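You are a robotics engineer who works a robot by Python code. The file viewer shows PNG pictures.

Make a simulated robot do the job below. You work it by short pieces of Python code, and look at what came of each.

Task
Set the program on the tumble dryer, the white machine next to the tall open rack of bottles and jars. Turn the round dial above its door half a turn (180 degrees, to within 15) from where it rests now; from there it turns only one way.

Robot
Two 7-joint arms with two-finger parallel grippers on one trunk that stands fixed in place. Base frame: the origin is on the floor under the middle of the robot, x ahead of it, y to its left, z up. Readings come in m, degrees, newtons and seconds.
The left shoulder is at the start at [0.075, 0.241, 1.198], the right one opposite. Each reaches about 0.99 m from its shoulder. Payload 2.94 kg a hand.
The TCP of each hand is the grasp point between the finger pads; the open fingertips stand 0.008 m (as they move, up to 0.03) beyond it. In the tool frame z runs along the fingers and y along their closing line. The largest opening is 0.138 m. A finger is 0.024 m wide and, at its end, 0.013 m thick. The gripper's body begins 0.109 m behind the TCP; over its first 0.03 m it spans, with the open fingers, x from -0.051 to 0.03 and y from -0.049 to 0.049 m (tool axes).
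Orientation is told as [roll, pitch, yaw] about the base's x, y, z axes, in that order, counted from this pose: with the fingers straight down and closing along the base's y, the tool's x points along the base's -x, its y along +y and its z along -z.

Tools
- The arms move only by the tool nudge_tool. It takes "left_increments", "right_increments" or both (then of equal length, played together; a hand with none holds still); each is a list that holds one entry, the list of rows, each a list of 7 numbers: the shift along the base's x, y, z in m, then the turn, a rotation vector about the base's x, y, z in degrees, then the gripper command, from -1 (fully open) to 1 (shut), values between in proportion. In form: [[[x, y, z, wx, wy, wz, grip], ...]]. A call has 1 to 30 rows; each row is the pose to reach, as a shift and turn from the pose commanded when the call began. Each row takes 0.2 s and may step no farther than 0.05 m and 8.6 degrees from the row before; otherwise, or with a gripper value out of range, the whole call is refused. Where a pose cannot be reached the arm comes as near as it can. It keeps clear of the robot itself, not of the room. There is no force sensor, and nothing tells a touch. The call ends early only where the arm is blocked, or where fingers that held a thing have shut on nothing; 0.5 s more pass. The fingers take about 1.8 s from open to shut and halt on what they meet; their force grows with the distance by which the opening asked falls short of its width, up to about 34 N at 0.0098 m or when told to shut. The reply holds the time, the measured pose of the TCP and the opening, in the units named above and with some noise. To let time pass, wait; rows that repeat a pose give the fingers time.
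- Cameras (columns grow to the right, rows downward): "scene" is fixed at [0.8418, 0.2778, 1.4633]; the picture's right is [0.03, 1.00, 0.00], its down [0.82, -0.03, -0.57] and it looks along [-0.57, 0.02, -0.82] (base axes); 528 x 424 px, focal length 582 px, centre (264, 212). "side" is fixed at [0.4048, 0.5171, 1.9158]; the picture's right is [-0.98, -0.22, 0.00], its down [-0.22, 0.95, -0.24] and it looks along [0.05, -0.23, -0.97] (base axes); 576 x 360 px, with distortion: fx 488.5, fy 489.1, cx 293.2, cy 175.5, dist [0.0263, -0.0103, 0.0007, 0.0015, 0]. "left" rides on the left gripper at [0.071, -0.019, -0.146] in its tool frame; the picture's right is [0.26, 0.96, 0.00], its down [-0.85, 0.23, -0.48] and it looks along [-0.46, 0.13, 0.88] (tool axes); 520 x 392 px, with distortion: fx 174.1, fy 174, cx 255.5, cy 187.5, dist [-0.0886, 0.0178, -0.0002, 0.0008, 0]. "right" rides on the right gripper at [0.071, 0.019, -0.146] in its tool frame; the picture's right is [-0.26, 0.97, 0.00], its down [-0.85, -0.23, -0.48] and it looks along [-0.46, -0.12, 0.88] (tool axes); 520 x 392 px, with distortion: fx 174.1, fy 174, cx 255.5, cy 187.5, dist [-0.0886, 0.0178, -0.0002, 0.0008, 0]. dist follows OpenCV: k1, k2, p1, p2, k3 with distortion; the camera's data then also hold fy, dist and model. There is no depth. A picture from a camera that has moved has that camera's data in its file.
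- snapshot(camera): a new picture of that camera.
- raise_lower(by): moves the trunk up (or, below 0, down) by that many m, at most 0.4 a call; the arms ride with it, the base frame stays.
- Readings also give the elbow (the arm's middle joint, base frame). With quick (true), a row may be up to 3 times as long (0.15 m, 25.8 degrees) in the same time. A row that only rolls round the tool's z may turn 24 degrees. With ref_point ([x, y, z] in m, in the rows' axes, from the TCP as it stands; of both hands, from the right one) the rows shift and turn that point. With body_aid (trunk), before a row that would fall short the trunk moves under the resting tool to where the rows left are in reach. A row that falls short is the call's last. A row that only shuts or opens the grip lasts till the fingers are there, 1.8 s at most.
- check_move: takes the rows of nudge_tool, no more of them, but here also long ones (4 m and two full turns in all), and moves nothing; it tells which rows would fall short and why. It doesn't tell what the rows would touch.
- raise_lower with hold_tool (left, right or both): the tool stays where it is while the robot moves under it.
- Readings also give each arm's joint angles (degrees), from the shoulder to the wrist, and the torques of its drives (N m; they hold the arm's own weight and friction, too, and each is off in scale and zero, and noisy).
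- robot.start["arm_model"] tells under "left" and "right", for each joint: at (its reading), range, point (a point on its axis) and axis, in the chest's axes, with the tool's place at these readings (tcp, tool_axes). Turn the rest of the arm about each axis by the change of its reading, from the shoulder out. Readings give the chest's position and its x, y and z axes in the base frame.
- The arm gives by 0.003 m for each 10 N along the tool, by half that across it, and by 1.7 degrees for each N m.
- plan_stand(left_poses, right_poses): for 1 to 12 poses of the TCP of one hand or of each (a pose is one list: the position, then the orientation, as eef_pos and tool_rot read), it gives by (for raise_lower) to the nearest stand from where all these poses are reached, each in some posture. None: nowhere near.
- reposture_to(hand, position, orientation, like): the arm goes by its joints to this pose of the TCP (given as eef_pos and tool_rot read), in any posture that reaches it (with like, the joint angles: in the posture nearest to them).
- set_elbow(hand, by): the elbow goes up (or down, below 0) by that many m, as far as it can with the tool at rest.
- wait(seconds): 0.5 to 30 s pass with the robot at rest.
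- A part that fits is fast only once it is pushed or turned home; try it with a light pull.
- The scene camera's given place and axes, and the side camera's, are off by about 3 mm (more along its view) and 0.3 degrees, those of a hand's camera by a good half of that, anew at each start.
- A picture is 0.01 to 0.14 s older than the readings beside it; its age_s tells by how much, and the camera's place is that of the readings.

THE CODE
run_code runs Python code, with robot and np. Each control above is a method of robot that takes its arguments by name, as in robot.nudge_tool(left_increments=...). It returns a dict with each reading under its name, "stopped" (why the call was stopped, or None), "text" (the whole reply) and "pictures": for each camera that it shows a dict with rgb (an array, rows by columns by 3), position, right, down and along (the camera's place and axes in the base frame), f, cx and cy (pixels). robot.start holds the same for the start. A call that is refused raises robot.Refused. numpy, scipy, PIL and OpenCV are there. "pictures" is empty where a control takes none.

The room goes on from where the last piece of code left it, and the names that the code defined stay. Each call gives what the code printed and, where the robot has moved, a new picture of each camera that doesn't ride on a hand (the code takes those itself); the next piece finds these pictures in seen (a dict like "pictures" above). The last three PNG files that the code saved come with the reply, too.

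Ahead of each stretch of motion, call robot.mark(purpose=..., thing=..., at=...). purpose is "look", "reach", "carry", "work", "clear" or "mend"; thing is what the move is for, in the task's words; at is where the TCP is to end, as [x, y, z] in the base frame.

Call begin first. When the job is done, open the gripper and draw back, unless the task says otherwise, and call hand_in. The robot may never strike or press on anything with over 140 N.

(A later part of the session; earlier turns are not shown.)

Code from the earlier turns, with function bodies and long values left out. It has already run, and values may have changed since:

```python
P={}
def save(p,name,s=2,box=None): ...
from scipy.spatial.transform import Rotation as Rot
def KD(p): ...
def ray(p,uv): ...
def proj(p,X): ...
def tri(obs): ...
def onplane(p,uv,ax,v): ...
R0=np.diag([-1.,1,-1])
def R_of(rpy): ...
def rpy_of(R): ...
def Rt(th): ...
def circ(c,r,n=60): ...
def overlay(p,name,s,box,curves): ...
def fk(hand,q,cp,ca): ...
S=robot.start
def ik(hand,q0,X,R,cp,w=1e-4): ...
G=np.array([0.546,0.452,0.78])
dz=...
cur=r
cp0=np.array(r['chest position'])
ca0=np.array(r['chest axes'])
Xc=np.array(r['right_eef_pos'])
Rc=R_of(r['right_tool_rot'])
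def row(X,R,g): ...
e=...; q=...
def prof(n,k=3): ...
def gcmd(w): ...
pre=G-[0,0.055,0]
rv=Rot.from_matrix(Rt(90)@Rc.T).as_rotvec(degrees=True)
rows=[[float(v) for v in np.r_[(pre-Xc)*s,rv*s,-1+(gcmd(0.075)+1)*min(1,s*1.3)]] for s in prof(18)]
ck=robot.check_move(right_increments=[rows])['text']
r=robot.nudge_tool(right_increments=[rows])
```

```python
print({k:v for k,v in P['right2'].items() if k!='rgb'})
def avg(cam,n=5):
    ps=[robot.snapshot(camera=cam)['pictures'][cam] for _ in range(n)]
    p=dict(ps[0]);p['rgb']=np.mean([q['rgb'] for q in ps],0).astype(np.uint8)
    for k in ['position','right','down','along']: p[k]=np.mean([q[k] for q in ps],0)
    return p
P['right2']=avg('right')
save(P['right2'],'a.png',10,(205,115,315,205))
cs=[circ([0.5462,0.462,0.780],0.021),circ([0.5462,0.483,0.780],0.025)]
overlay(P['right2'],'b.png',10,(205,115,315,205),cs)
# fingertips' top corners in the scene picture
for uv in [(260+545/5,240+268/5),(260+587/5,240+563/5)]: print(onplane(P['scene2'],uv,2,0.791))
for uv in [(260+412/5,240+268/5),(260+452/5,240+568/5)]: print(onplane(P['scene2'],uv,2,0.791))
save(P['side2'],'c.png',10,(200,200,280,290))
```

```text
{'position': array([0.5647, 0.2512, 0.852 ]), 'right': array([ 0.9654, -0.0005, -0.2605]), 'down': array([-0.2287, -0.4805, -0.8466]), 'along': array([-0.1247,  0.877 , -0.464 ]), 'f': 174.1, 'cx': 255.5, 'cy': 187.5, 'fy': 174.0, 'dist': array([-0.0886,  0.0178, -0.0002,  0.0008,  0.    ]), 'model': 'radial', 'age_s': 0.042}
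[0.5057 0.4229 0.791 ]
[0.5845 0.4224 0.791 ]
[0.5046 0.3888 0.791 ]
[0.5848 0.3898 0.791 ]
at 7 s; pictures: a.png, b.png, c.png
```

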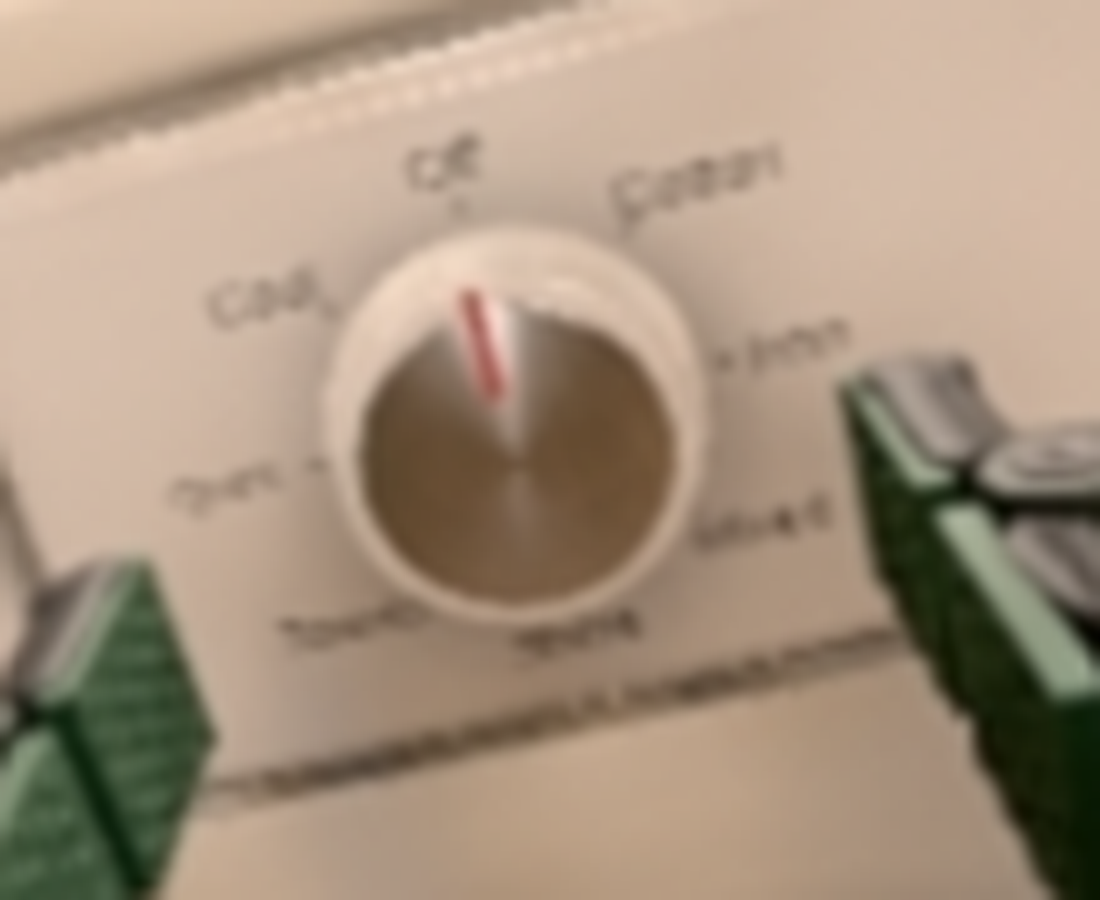

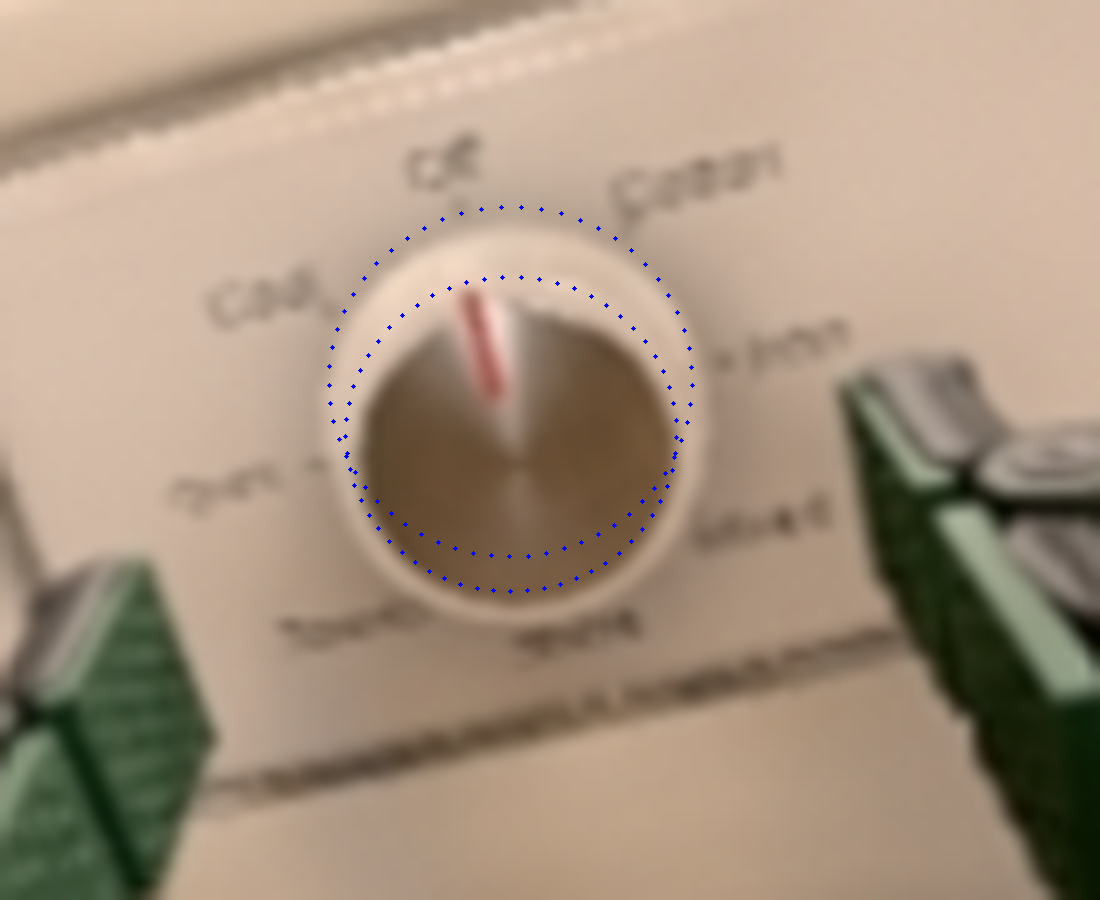

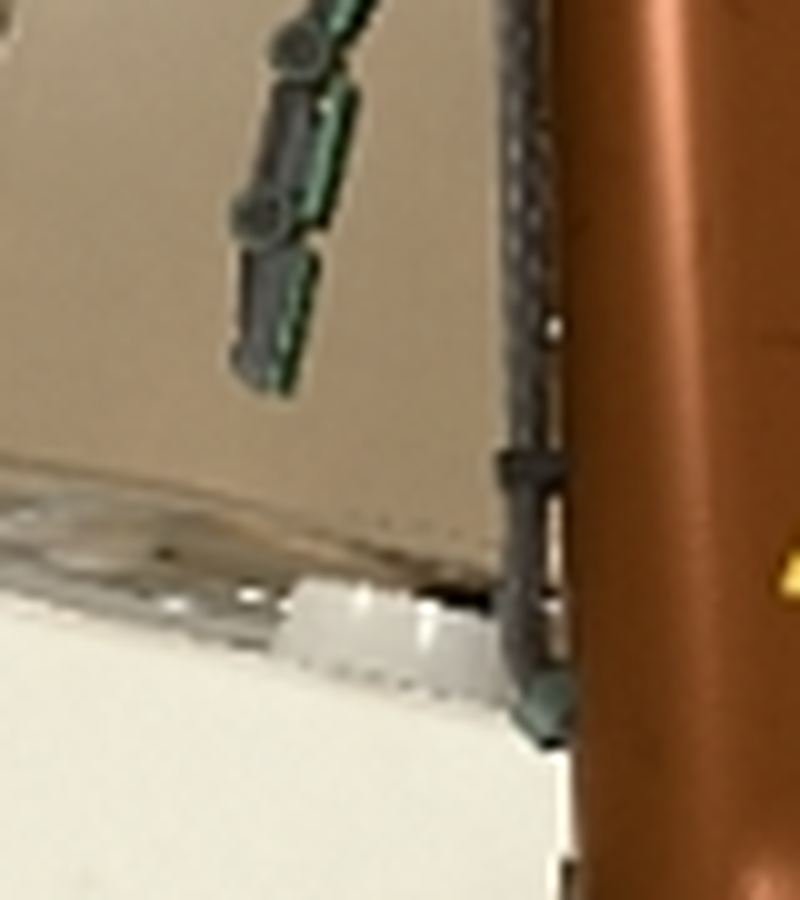

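```python
p=P['right2']
z=lambda u,v:(205+u/10-.5,115+v/10-.5)
tips=[onplane(p,z(*uv),1,0.4228) for uv in [(146,556),(216,742),(838,383),(878,566)]]
print(np.array(tips),np.mean(tips,0))
print(R_of(r['right_tool_rot']))
o1=(P['scene'],(370+258/8,270+458/8));o2=(P['right'],(430+39.0-.5,40+52.9-.5));o3=(p,z(517,462))
print(tri([o1,o3]),tri([o2,o3]),tri([o1,o2,o3]))
for uv in [(325,420),(708,420)]: print(onplane(p,z(*uv),1,0.478))
# marks on the panel
print('off dot',tri([(P['right'],(430+77.2-.5,40+48.2-.5)),(p,z(460,207))]))
print('off txt',tri([(P['scene'],(370+434/8,270+362/8)),(p,z(445,163))]))
print('drawer corner',tri([(P['scene'],(370+268/8,270+140/8)),(P['right'],(320+738/5-.5,197/5-.5))]))
for uv in [(460,207),(724,364),(317,465)]: print(onplane(p,z(*uv),1,0.484))
```

```text
[[0.5082 0.4228 0.7919]
 [0.5078 0.4228 0.7684]
 [0.5831 0.4228 0.7914]
 [0.5836 0.4228 0.7703]] [0.5457 0.4228 0.7805]
[[-0.0007  1.     -0.0035]
 [ 0.0052  0.0035  1.    ]
 [ 1.      0.0007 -0.0052]]
(array([0.5465, 0.4614, 0.7778]), [array([ 0.01, -0.65]), array([0.58, 0.09])]) (array([0.5454, 0.4635, 0.7772]), [array([0.11, 0.12]), array([-0.13,  0.14])]) (array([0.5459, 0.4621, 0.7775]), [array([ 0.41, -1.03]), array([-0.67,  0.68]), array([0.18, 0.2 ])])
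[0.5207 0.478  0.7849]
[0.5709 0.478  0.7714]
off dot (array([0.5459, 0.4799, 0.8072]), [array([0.07, 0.07]), array([-0.07,  0.07])])
off txt (array([0.5465, 0.4813, 0.8125]), [array([-0.05, -0.87]), array([0.75, 0.11])])
drawer corner (array([0.4689, 0.4848, 0.7324]), [array([-0.15,  0.27]), array([ 0.49, -0.42])])
[0.5457 0.484  0.8065]
[0.5749 0.484  0.7765]
[0.5164 0.484  0.7771]
at 7 s; pictures: none, as the robot has not moved
```

```python
G=np.array([0.546,0.4515,0.7772])
d=G-np.array(r['right_eef_pos'])
rows=[[float(v) for v in np.r_[d*s,0.2*s,0,-0.1*s,gcmd(0.075-0.011*s)]] for s in prof(6,2)]
rows+=[rows[-1][:6]+[gcmd(0.043)]]
robot.mark(purpose='reach',thing='round dial of the tumble dryer',at=[float(v) for v in G])
r=robot.nudge_tool(right_increments=[rows])
def rep(r):
    print(r['stopped'],r['time']);print('\n'.join(l for l in r['text'].split('\n') if l.startswith('right')))
    R=R_of(r['right_tool_rot']);print('roll',np.degrees(np.arctan2(R[0,0],R[2,0])),'z',R[:,2])
rep(r)
P['right3']=avg('right',3);P['scene3']=avg('scene',1)
save(P['right3'],'a.png',6,(180,120,340,260));save(P['scene3'],'b.png',7,(330,270,450,390))
```

```text
None 10.0
right_eef_pos: [0.545, 0.4506, 0.7769]
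right_tool_rot: [0.8, 89.8, -89.2]
right_grip_width: 0.0507
right_joint angles: [58.4, -12.3, -45.7, 51.2, -60.8, 31.3, -95.2]
right_joint torques: [23.92, -6.95, 1.33, 9.52, 1.57, 0.93, 0.15]
right_elbow: [0.3494, -0.0927, 0.7565]
right joints allow a turn about the tool's z of: [360.0, -80.0]
roll -0.002792447407341409 z [ 0.      1.     -0.0035]
at 10 s; pictures: scene, side, a.png, b.png
```

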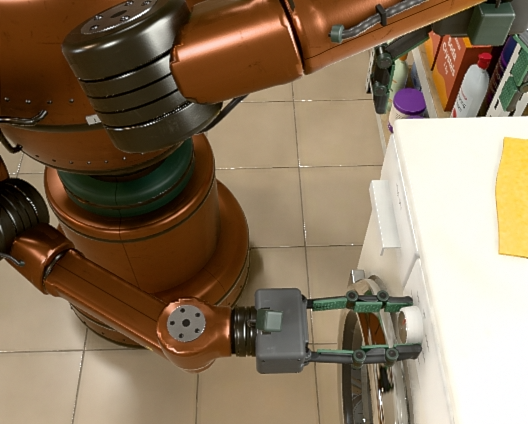

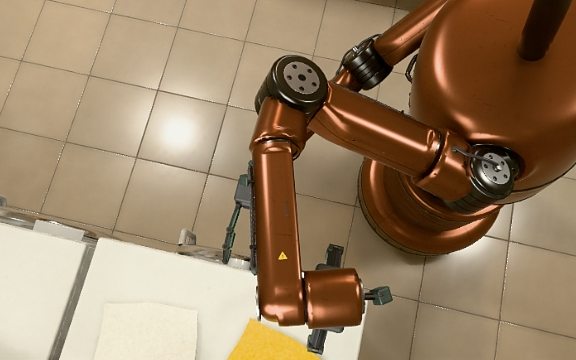

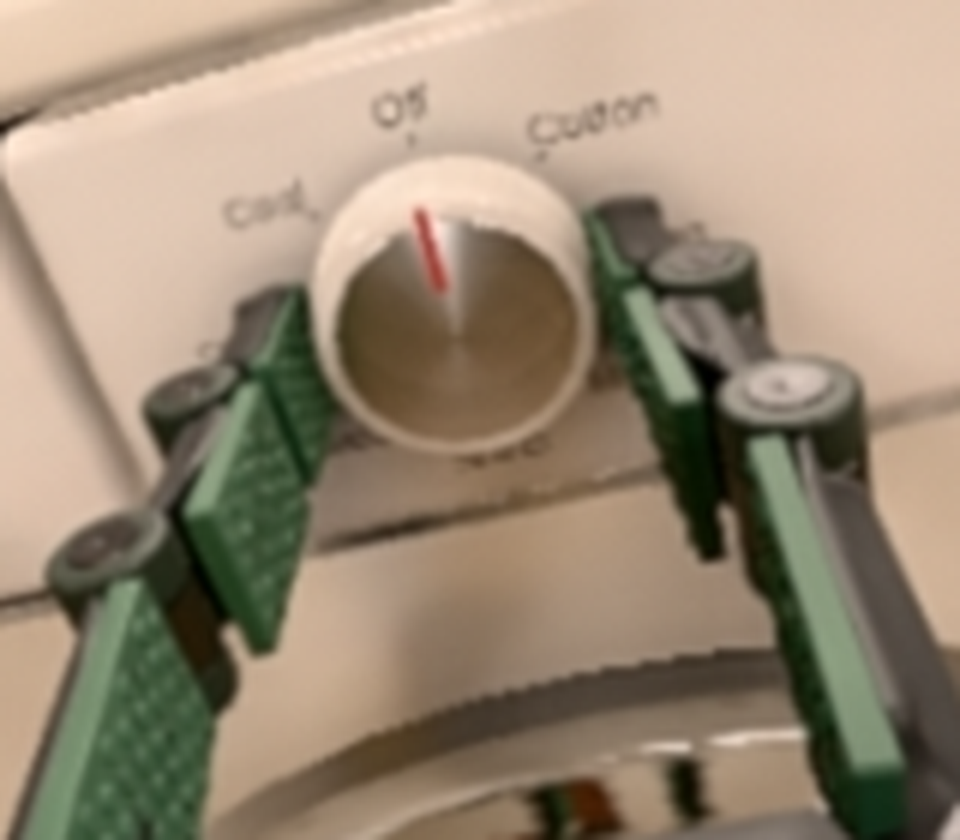

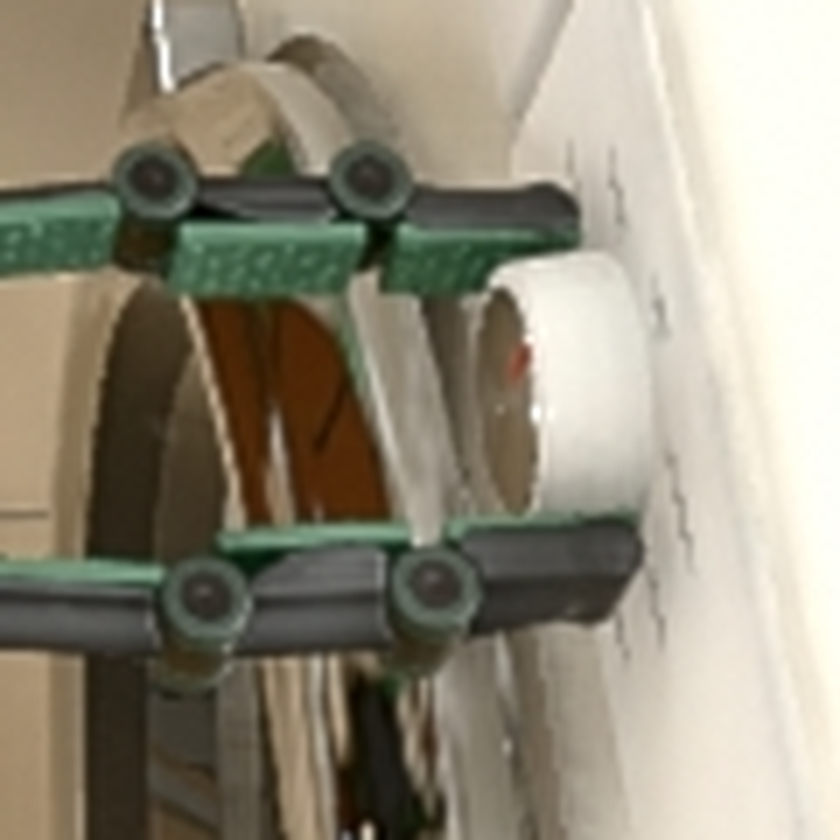

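```python
def pointer(p):
    im=p['rgb'].astype(float);c=proj(p,[0.546,0.462,0.777])[0]
    v,u=np.mgrid[:im.shape[0],:im.shape[1]]
    m=(im[...,0]>1.9*im[...,1])&(im[...,0]>110)&(np.abs(im[...,1]-im[...,2])<25)&(np.hypot(u-c[0],v-c[1])<26)
    X=np.array([onplane(p,(a,b),1,0.4615) for a,b in zip(u[m],v[m])])[:,[0,2]]
    mu=X.mean(0);e=np.linalg.svd(X-mu)[2][0];dd=mu-[0.5458,0.7775]
    if e@dd<0:e=-e
    return m.sum(),np.degrees(np.arctan2(*dd)).round(1),np.degrees(np.arctan2(*e)).round(1),(u[m].mean().round(1),v[m].mean().round(1))
print(pointer(P['right3']))
g=gcmd(0.043)
robot.mark(purpose='work',thing='round dial of the tumble dryer',at=[float(v) for v in G])
r=robot.nudge_tool(right_increments=[[[0,0,0,0,float(15*s),0,g] for s in prof(4,2)]]);rep(r)
P['right4']=avg('right',3);print(pointer(P['right4']))
save(P['right4'],'a.png',6,(180,120,340,260))
```

```text
(np.int64(12), np.float64(2.0), np.float64(-0.6), (np.float64(251.7), np.float64(162.8)))
None 11.4
right_eef_pos: [0.5449, 0.4503, 0.7768]
right_tool_rot: [-90.1, 74.9, -180.0]
right_grip_width: 0.0507
right_joint angles: [58.9, -11.7, -47.3, 51.3, -58.1, 30.6, -81.3]
right_joint torques: [24.98, -7.83, 1.63, 10.9, 1.58, -0.56, 0.26]
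right_elbow: [0.3533, -0.0963, 0.7583]
right joints allow a turn about the tool's z of: [340.0, -90.0]
roll 15.099999999999996 z [-0.0017  1.      0.0005]
(np.int64(7), np.float64(15.5), np.float64(17.1), (np.float64(252.4), np.float64(165.1)))
at 11 s; pictures: scene, side, a.png
```

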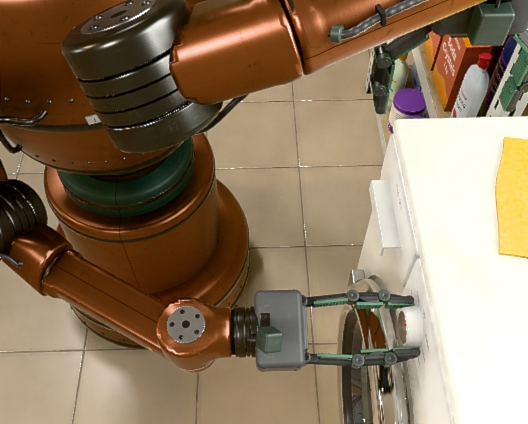

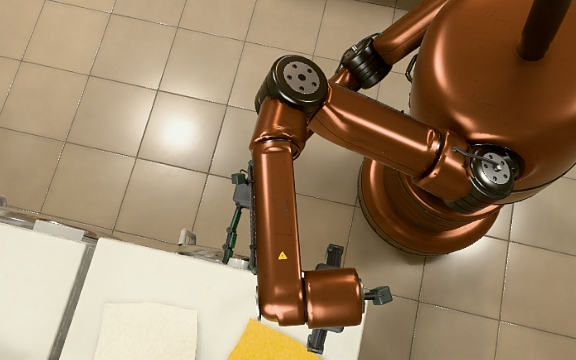

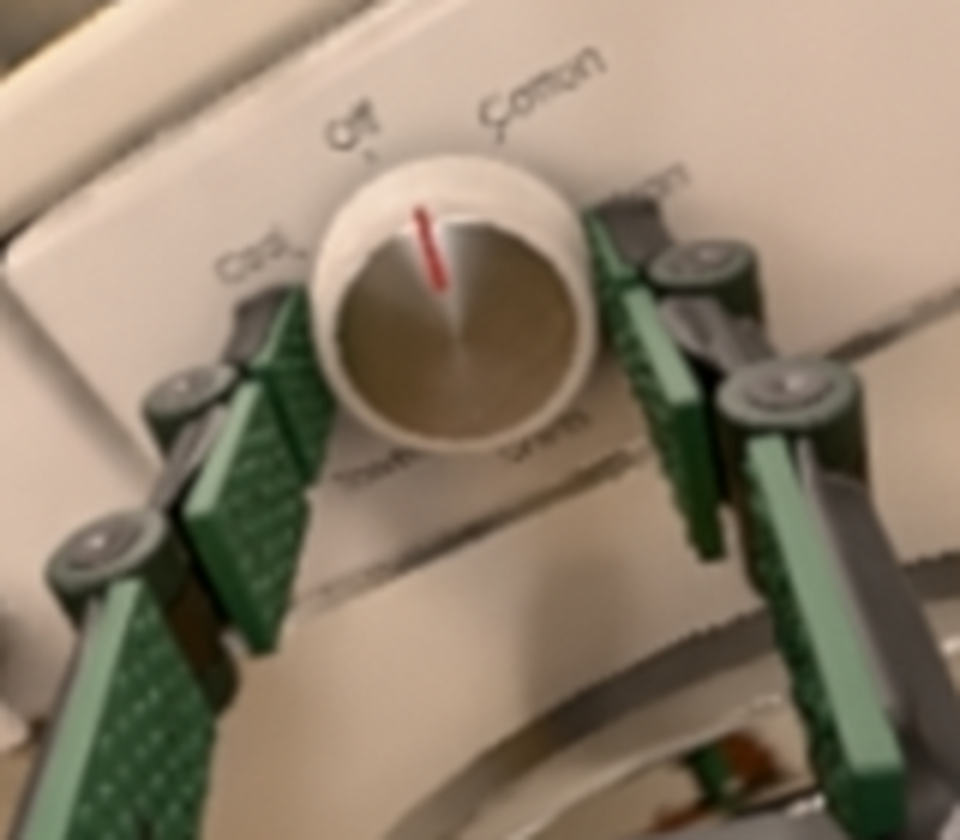

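```python
rows=[[0,0,0,0,float(165*s),0,g] for s in prof(22,3)]
ck=robot.check_move(right_increments=[rows])['text'];print(ck)
assert 'would fall short' not in ck
robot.mark(purpose='work',thing='round dial of the tumble dryer',at=[float(v) for v in G])
r=robot.nudge_tool(right_increments=[rows]);rep(r)
P['right5']=avg('right',3)
save(P['right5'],'a.png',6,(180,120,340,260))
print(pointer(P['right5']))
```

```text
every row is in reach
None 16.2
right_eef_pos: [0.5453, 0.4497, 0.7767]
right_tool_rot: [-43.3, -89.7, 133.8]
right_grip_width: 0.0507
right_joint angles: [68.6, -3.1, -70.4, 59.4, -11.3, 17.8, 60.4]
right_joint torques: [25.16, -2.7, 5.31, 6.51, 0.77, -0.03, 0.1]
right_elbow: [0.3995, -0.13, 0.7942]
right joints allow a turn about the tool's z of: [180.0, -260.0]
roll 179.79235605933036 z [-0.0087  1.     -0.0038]
(np.int64(11), np.float64(-178.5), np.float64(-178.3), (np.float64(250.8), np.float64(158.7)))
at 16 s; pictures: scene, side, a.png
```

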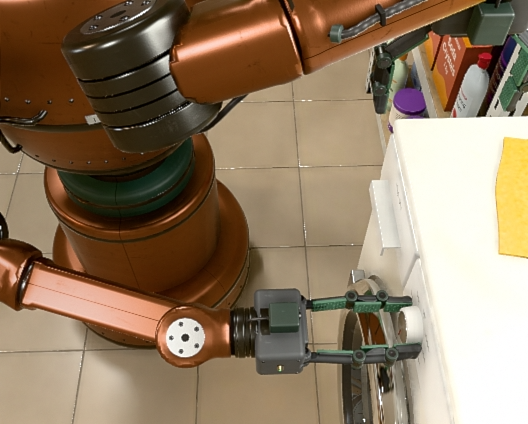

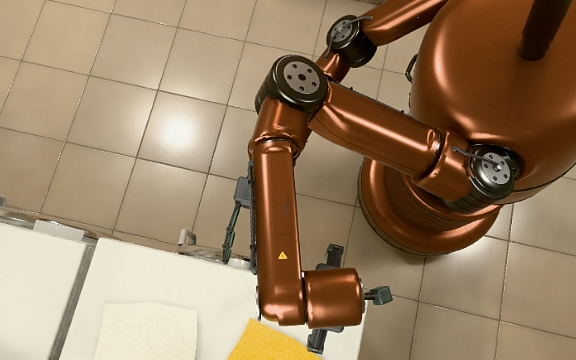

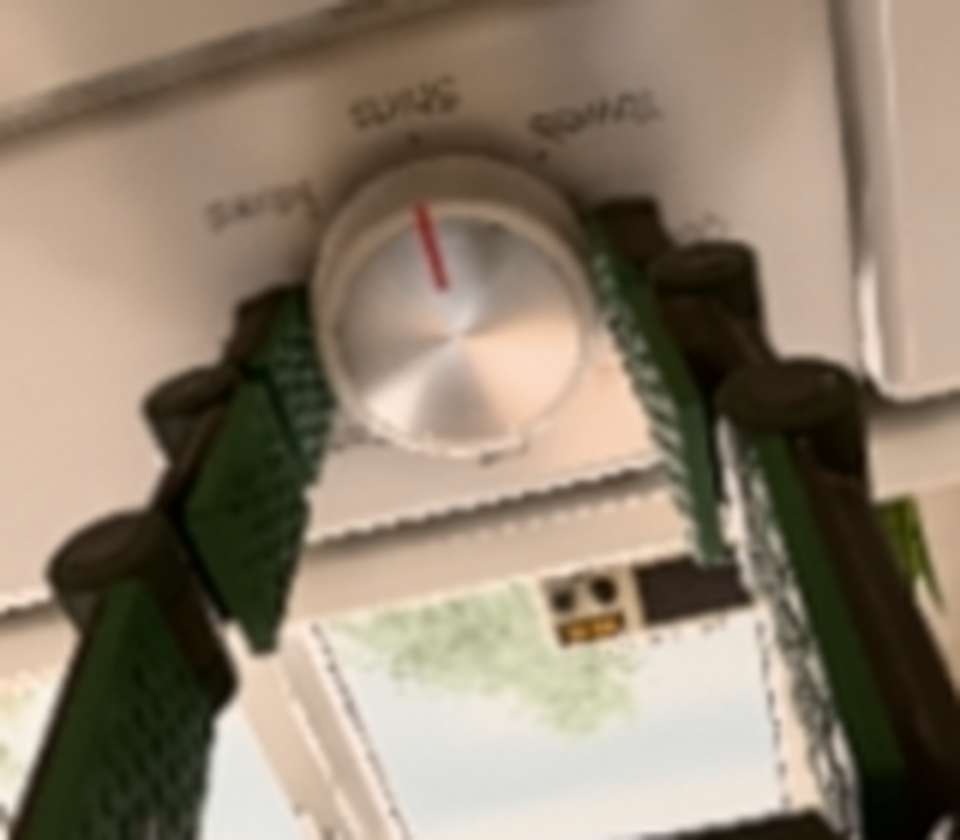

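```python
robot.mark(purpose='clear',thing='round dial of the tumble dryer',at=[0.545,0.35,0.777])
rows=[[0,0,0,0,0,0,gcmd(0.07)]]+[[0,float(-0.10*s),0,0,0,0,float(max(-1,gcmd(0.07+0.068*s)))] for s in prof(7,2)]
r=robot.nudge_tool(right_increments=[rows]);rep(r)
P['right6']=avg('right',3)
save(P['right6'],'a.png',10,(205,115,315,205));save(P['right6'],'b.png')
try: print(pointer(P['right6']))
except Exception as e: print(e)
```

```text
None 18.7
right_eef_pos: [0.5458, 0.3489, 0.7762]
right_tool_rot: [31.7, -89.6, 58.5]
right_grip_width: 0.1376
right_joint angles: [64.1, 12.5, -71.4, 78.3, -13.6, 15.1, 64.1]
right_joint torques: [24.47, 0.68, 5.12, 6.75, 0.61, 1.38, 0.15]
right_elbow: [0.4176, -0.2342, 0.785]
right joints allow a turn about the tool's z of: [180.0, -270.0]
roll -179.79099810560226 z [-0.0035  1.     -0.0059]
too many indices for array: array is 1-dimensional, but 2 were indexed
at 19 s; pictures: scene, side, a.png, b.png
```

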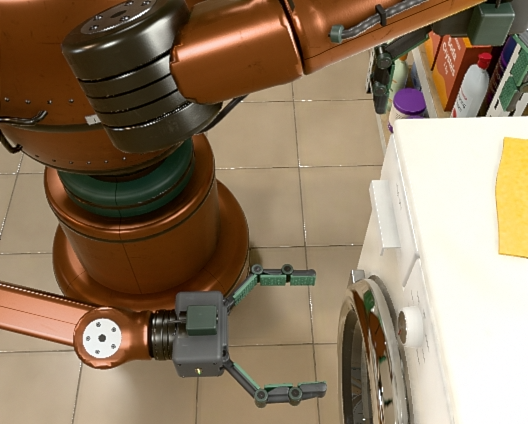

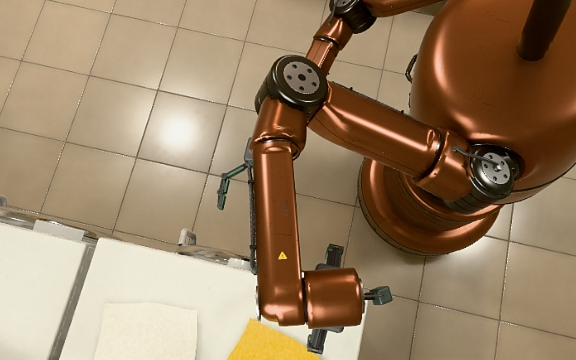

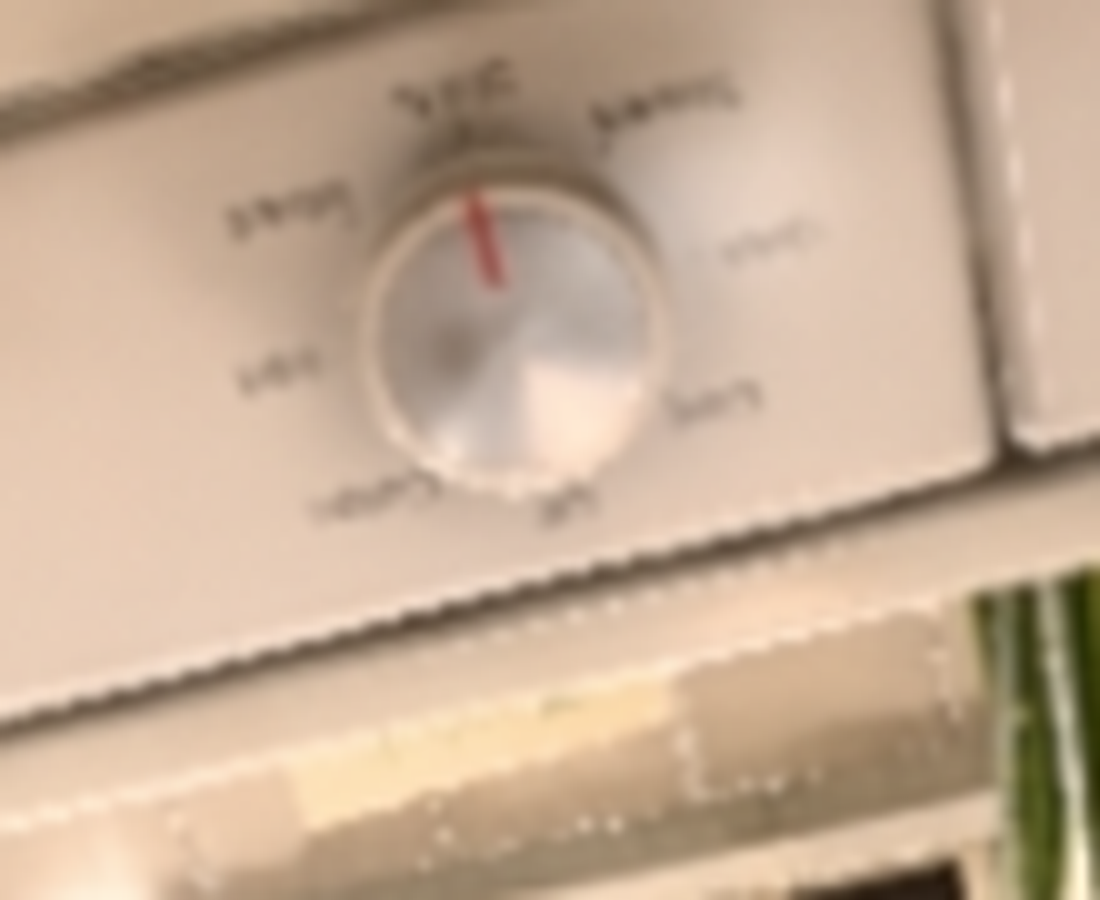

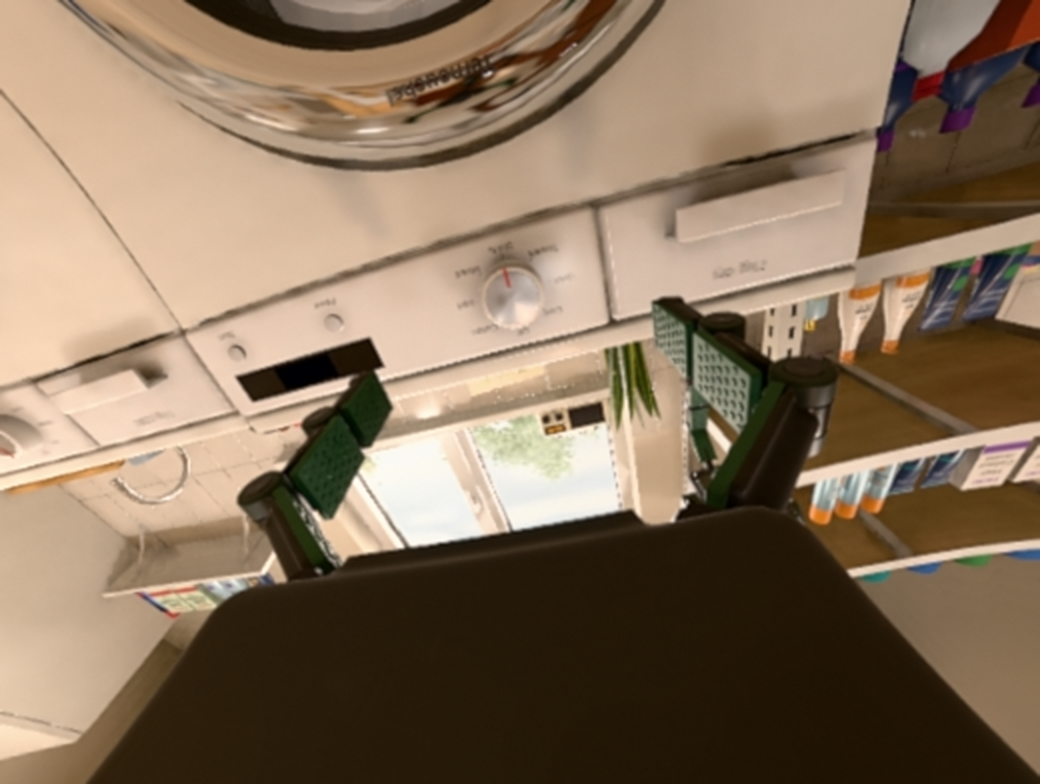

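Request:
hand_in()

```text
Handed in.
```

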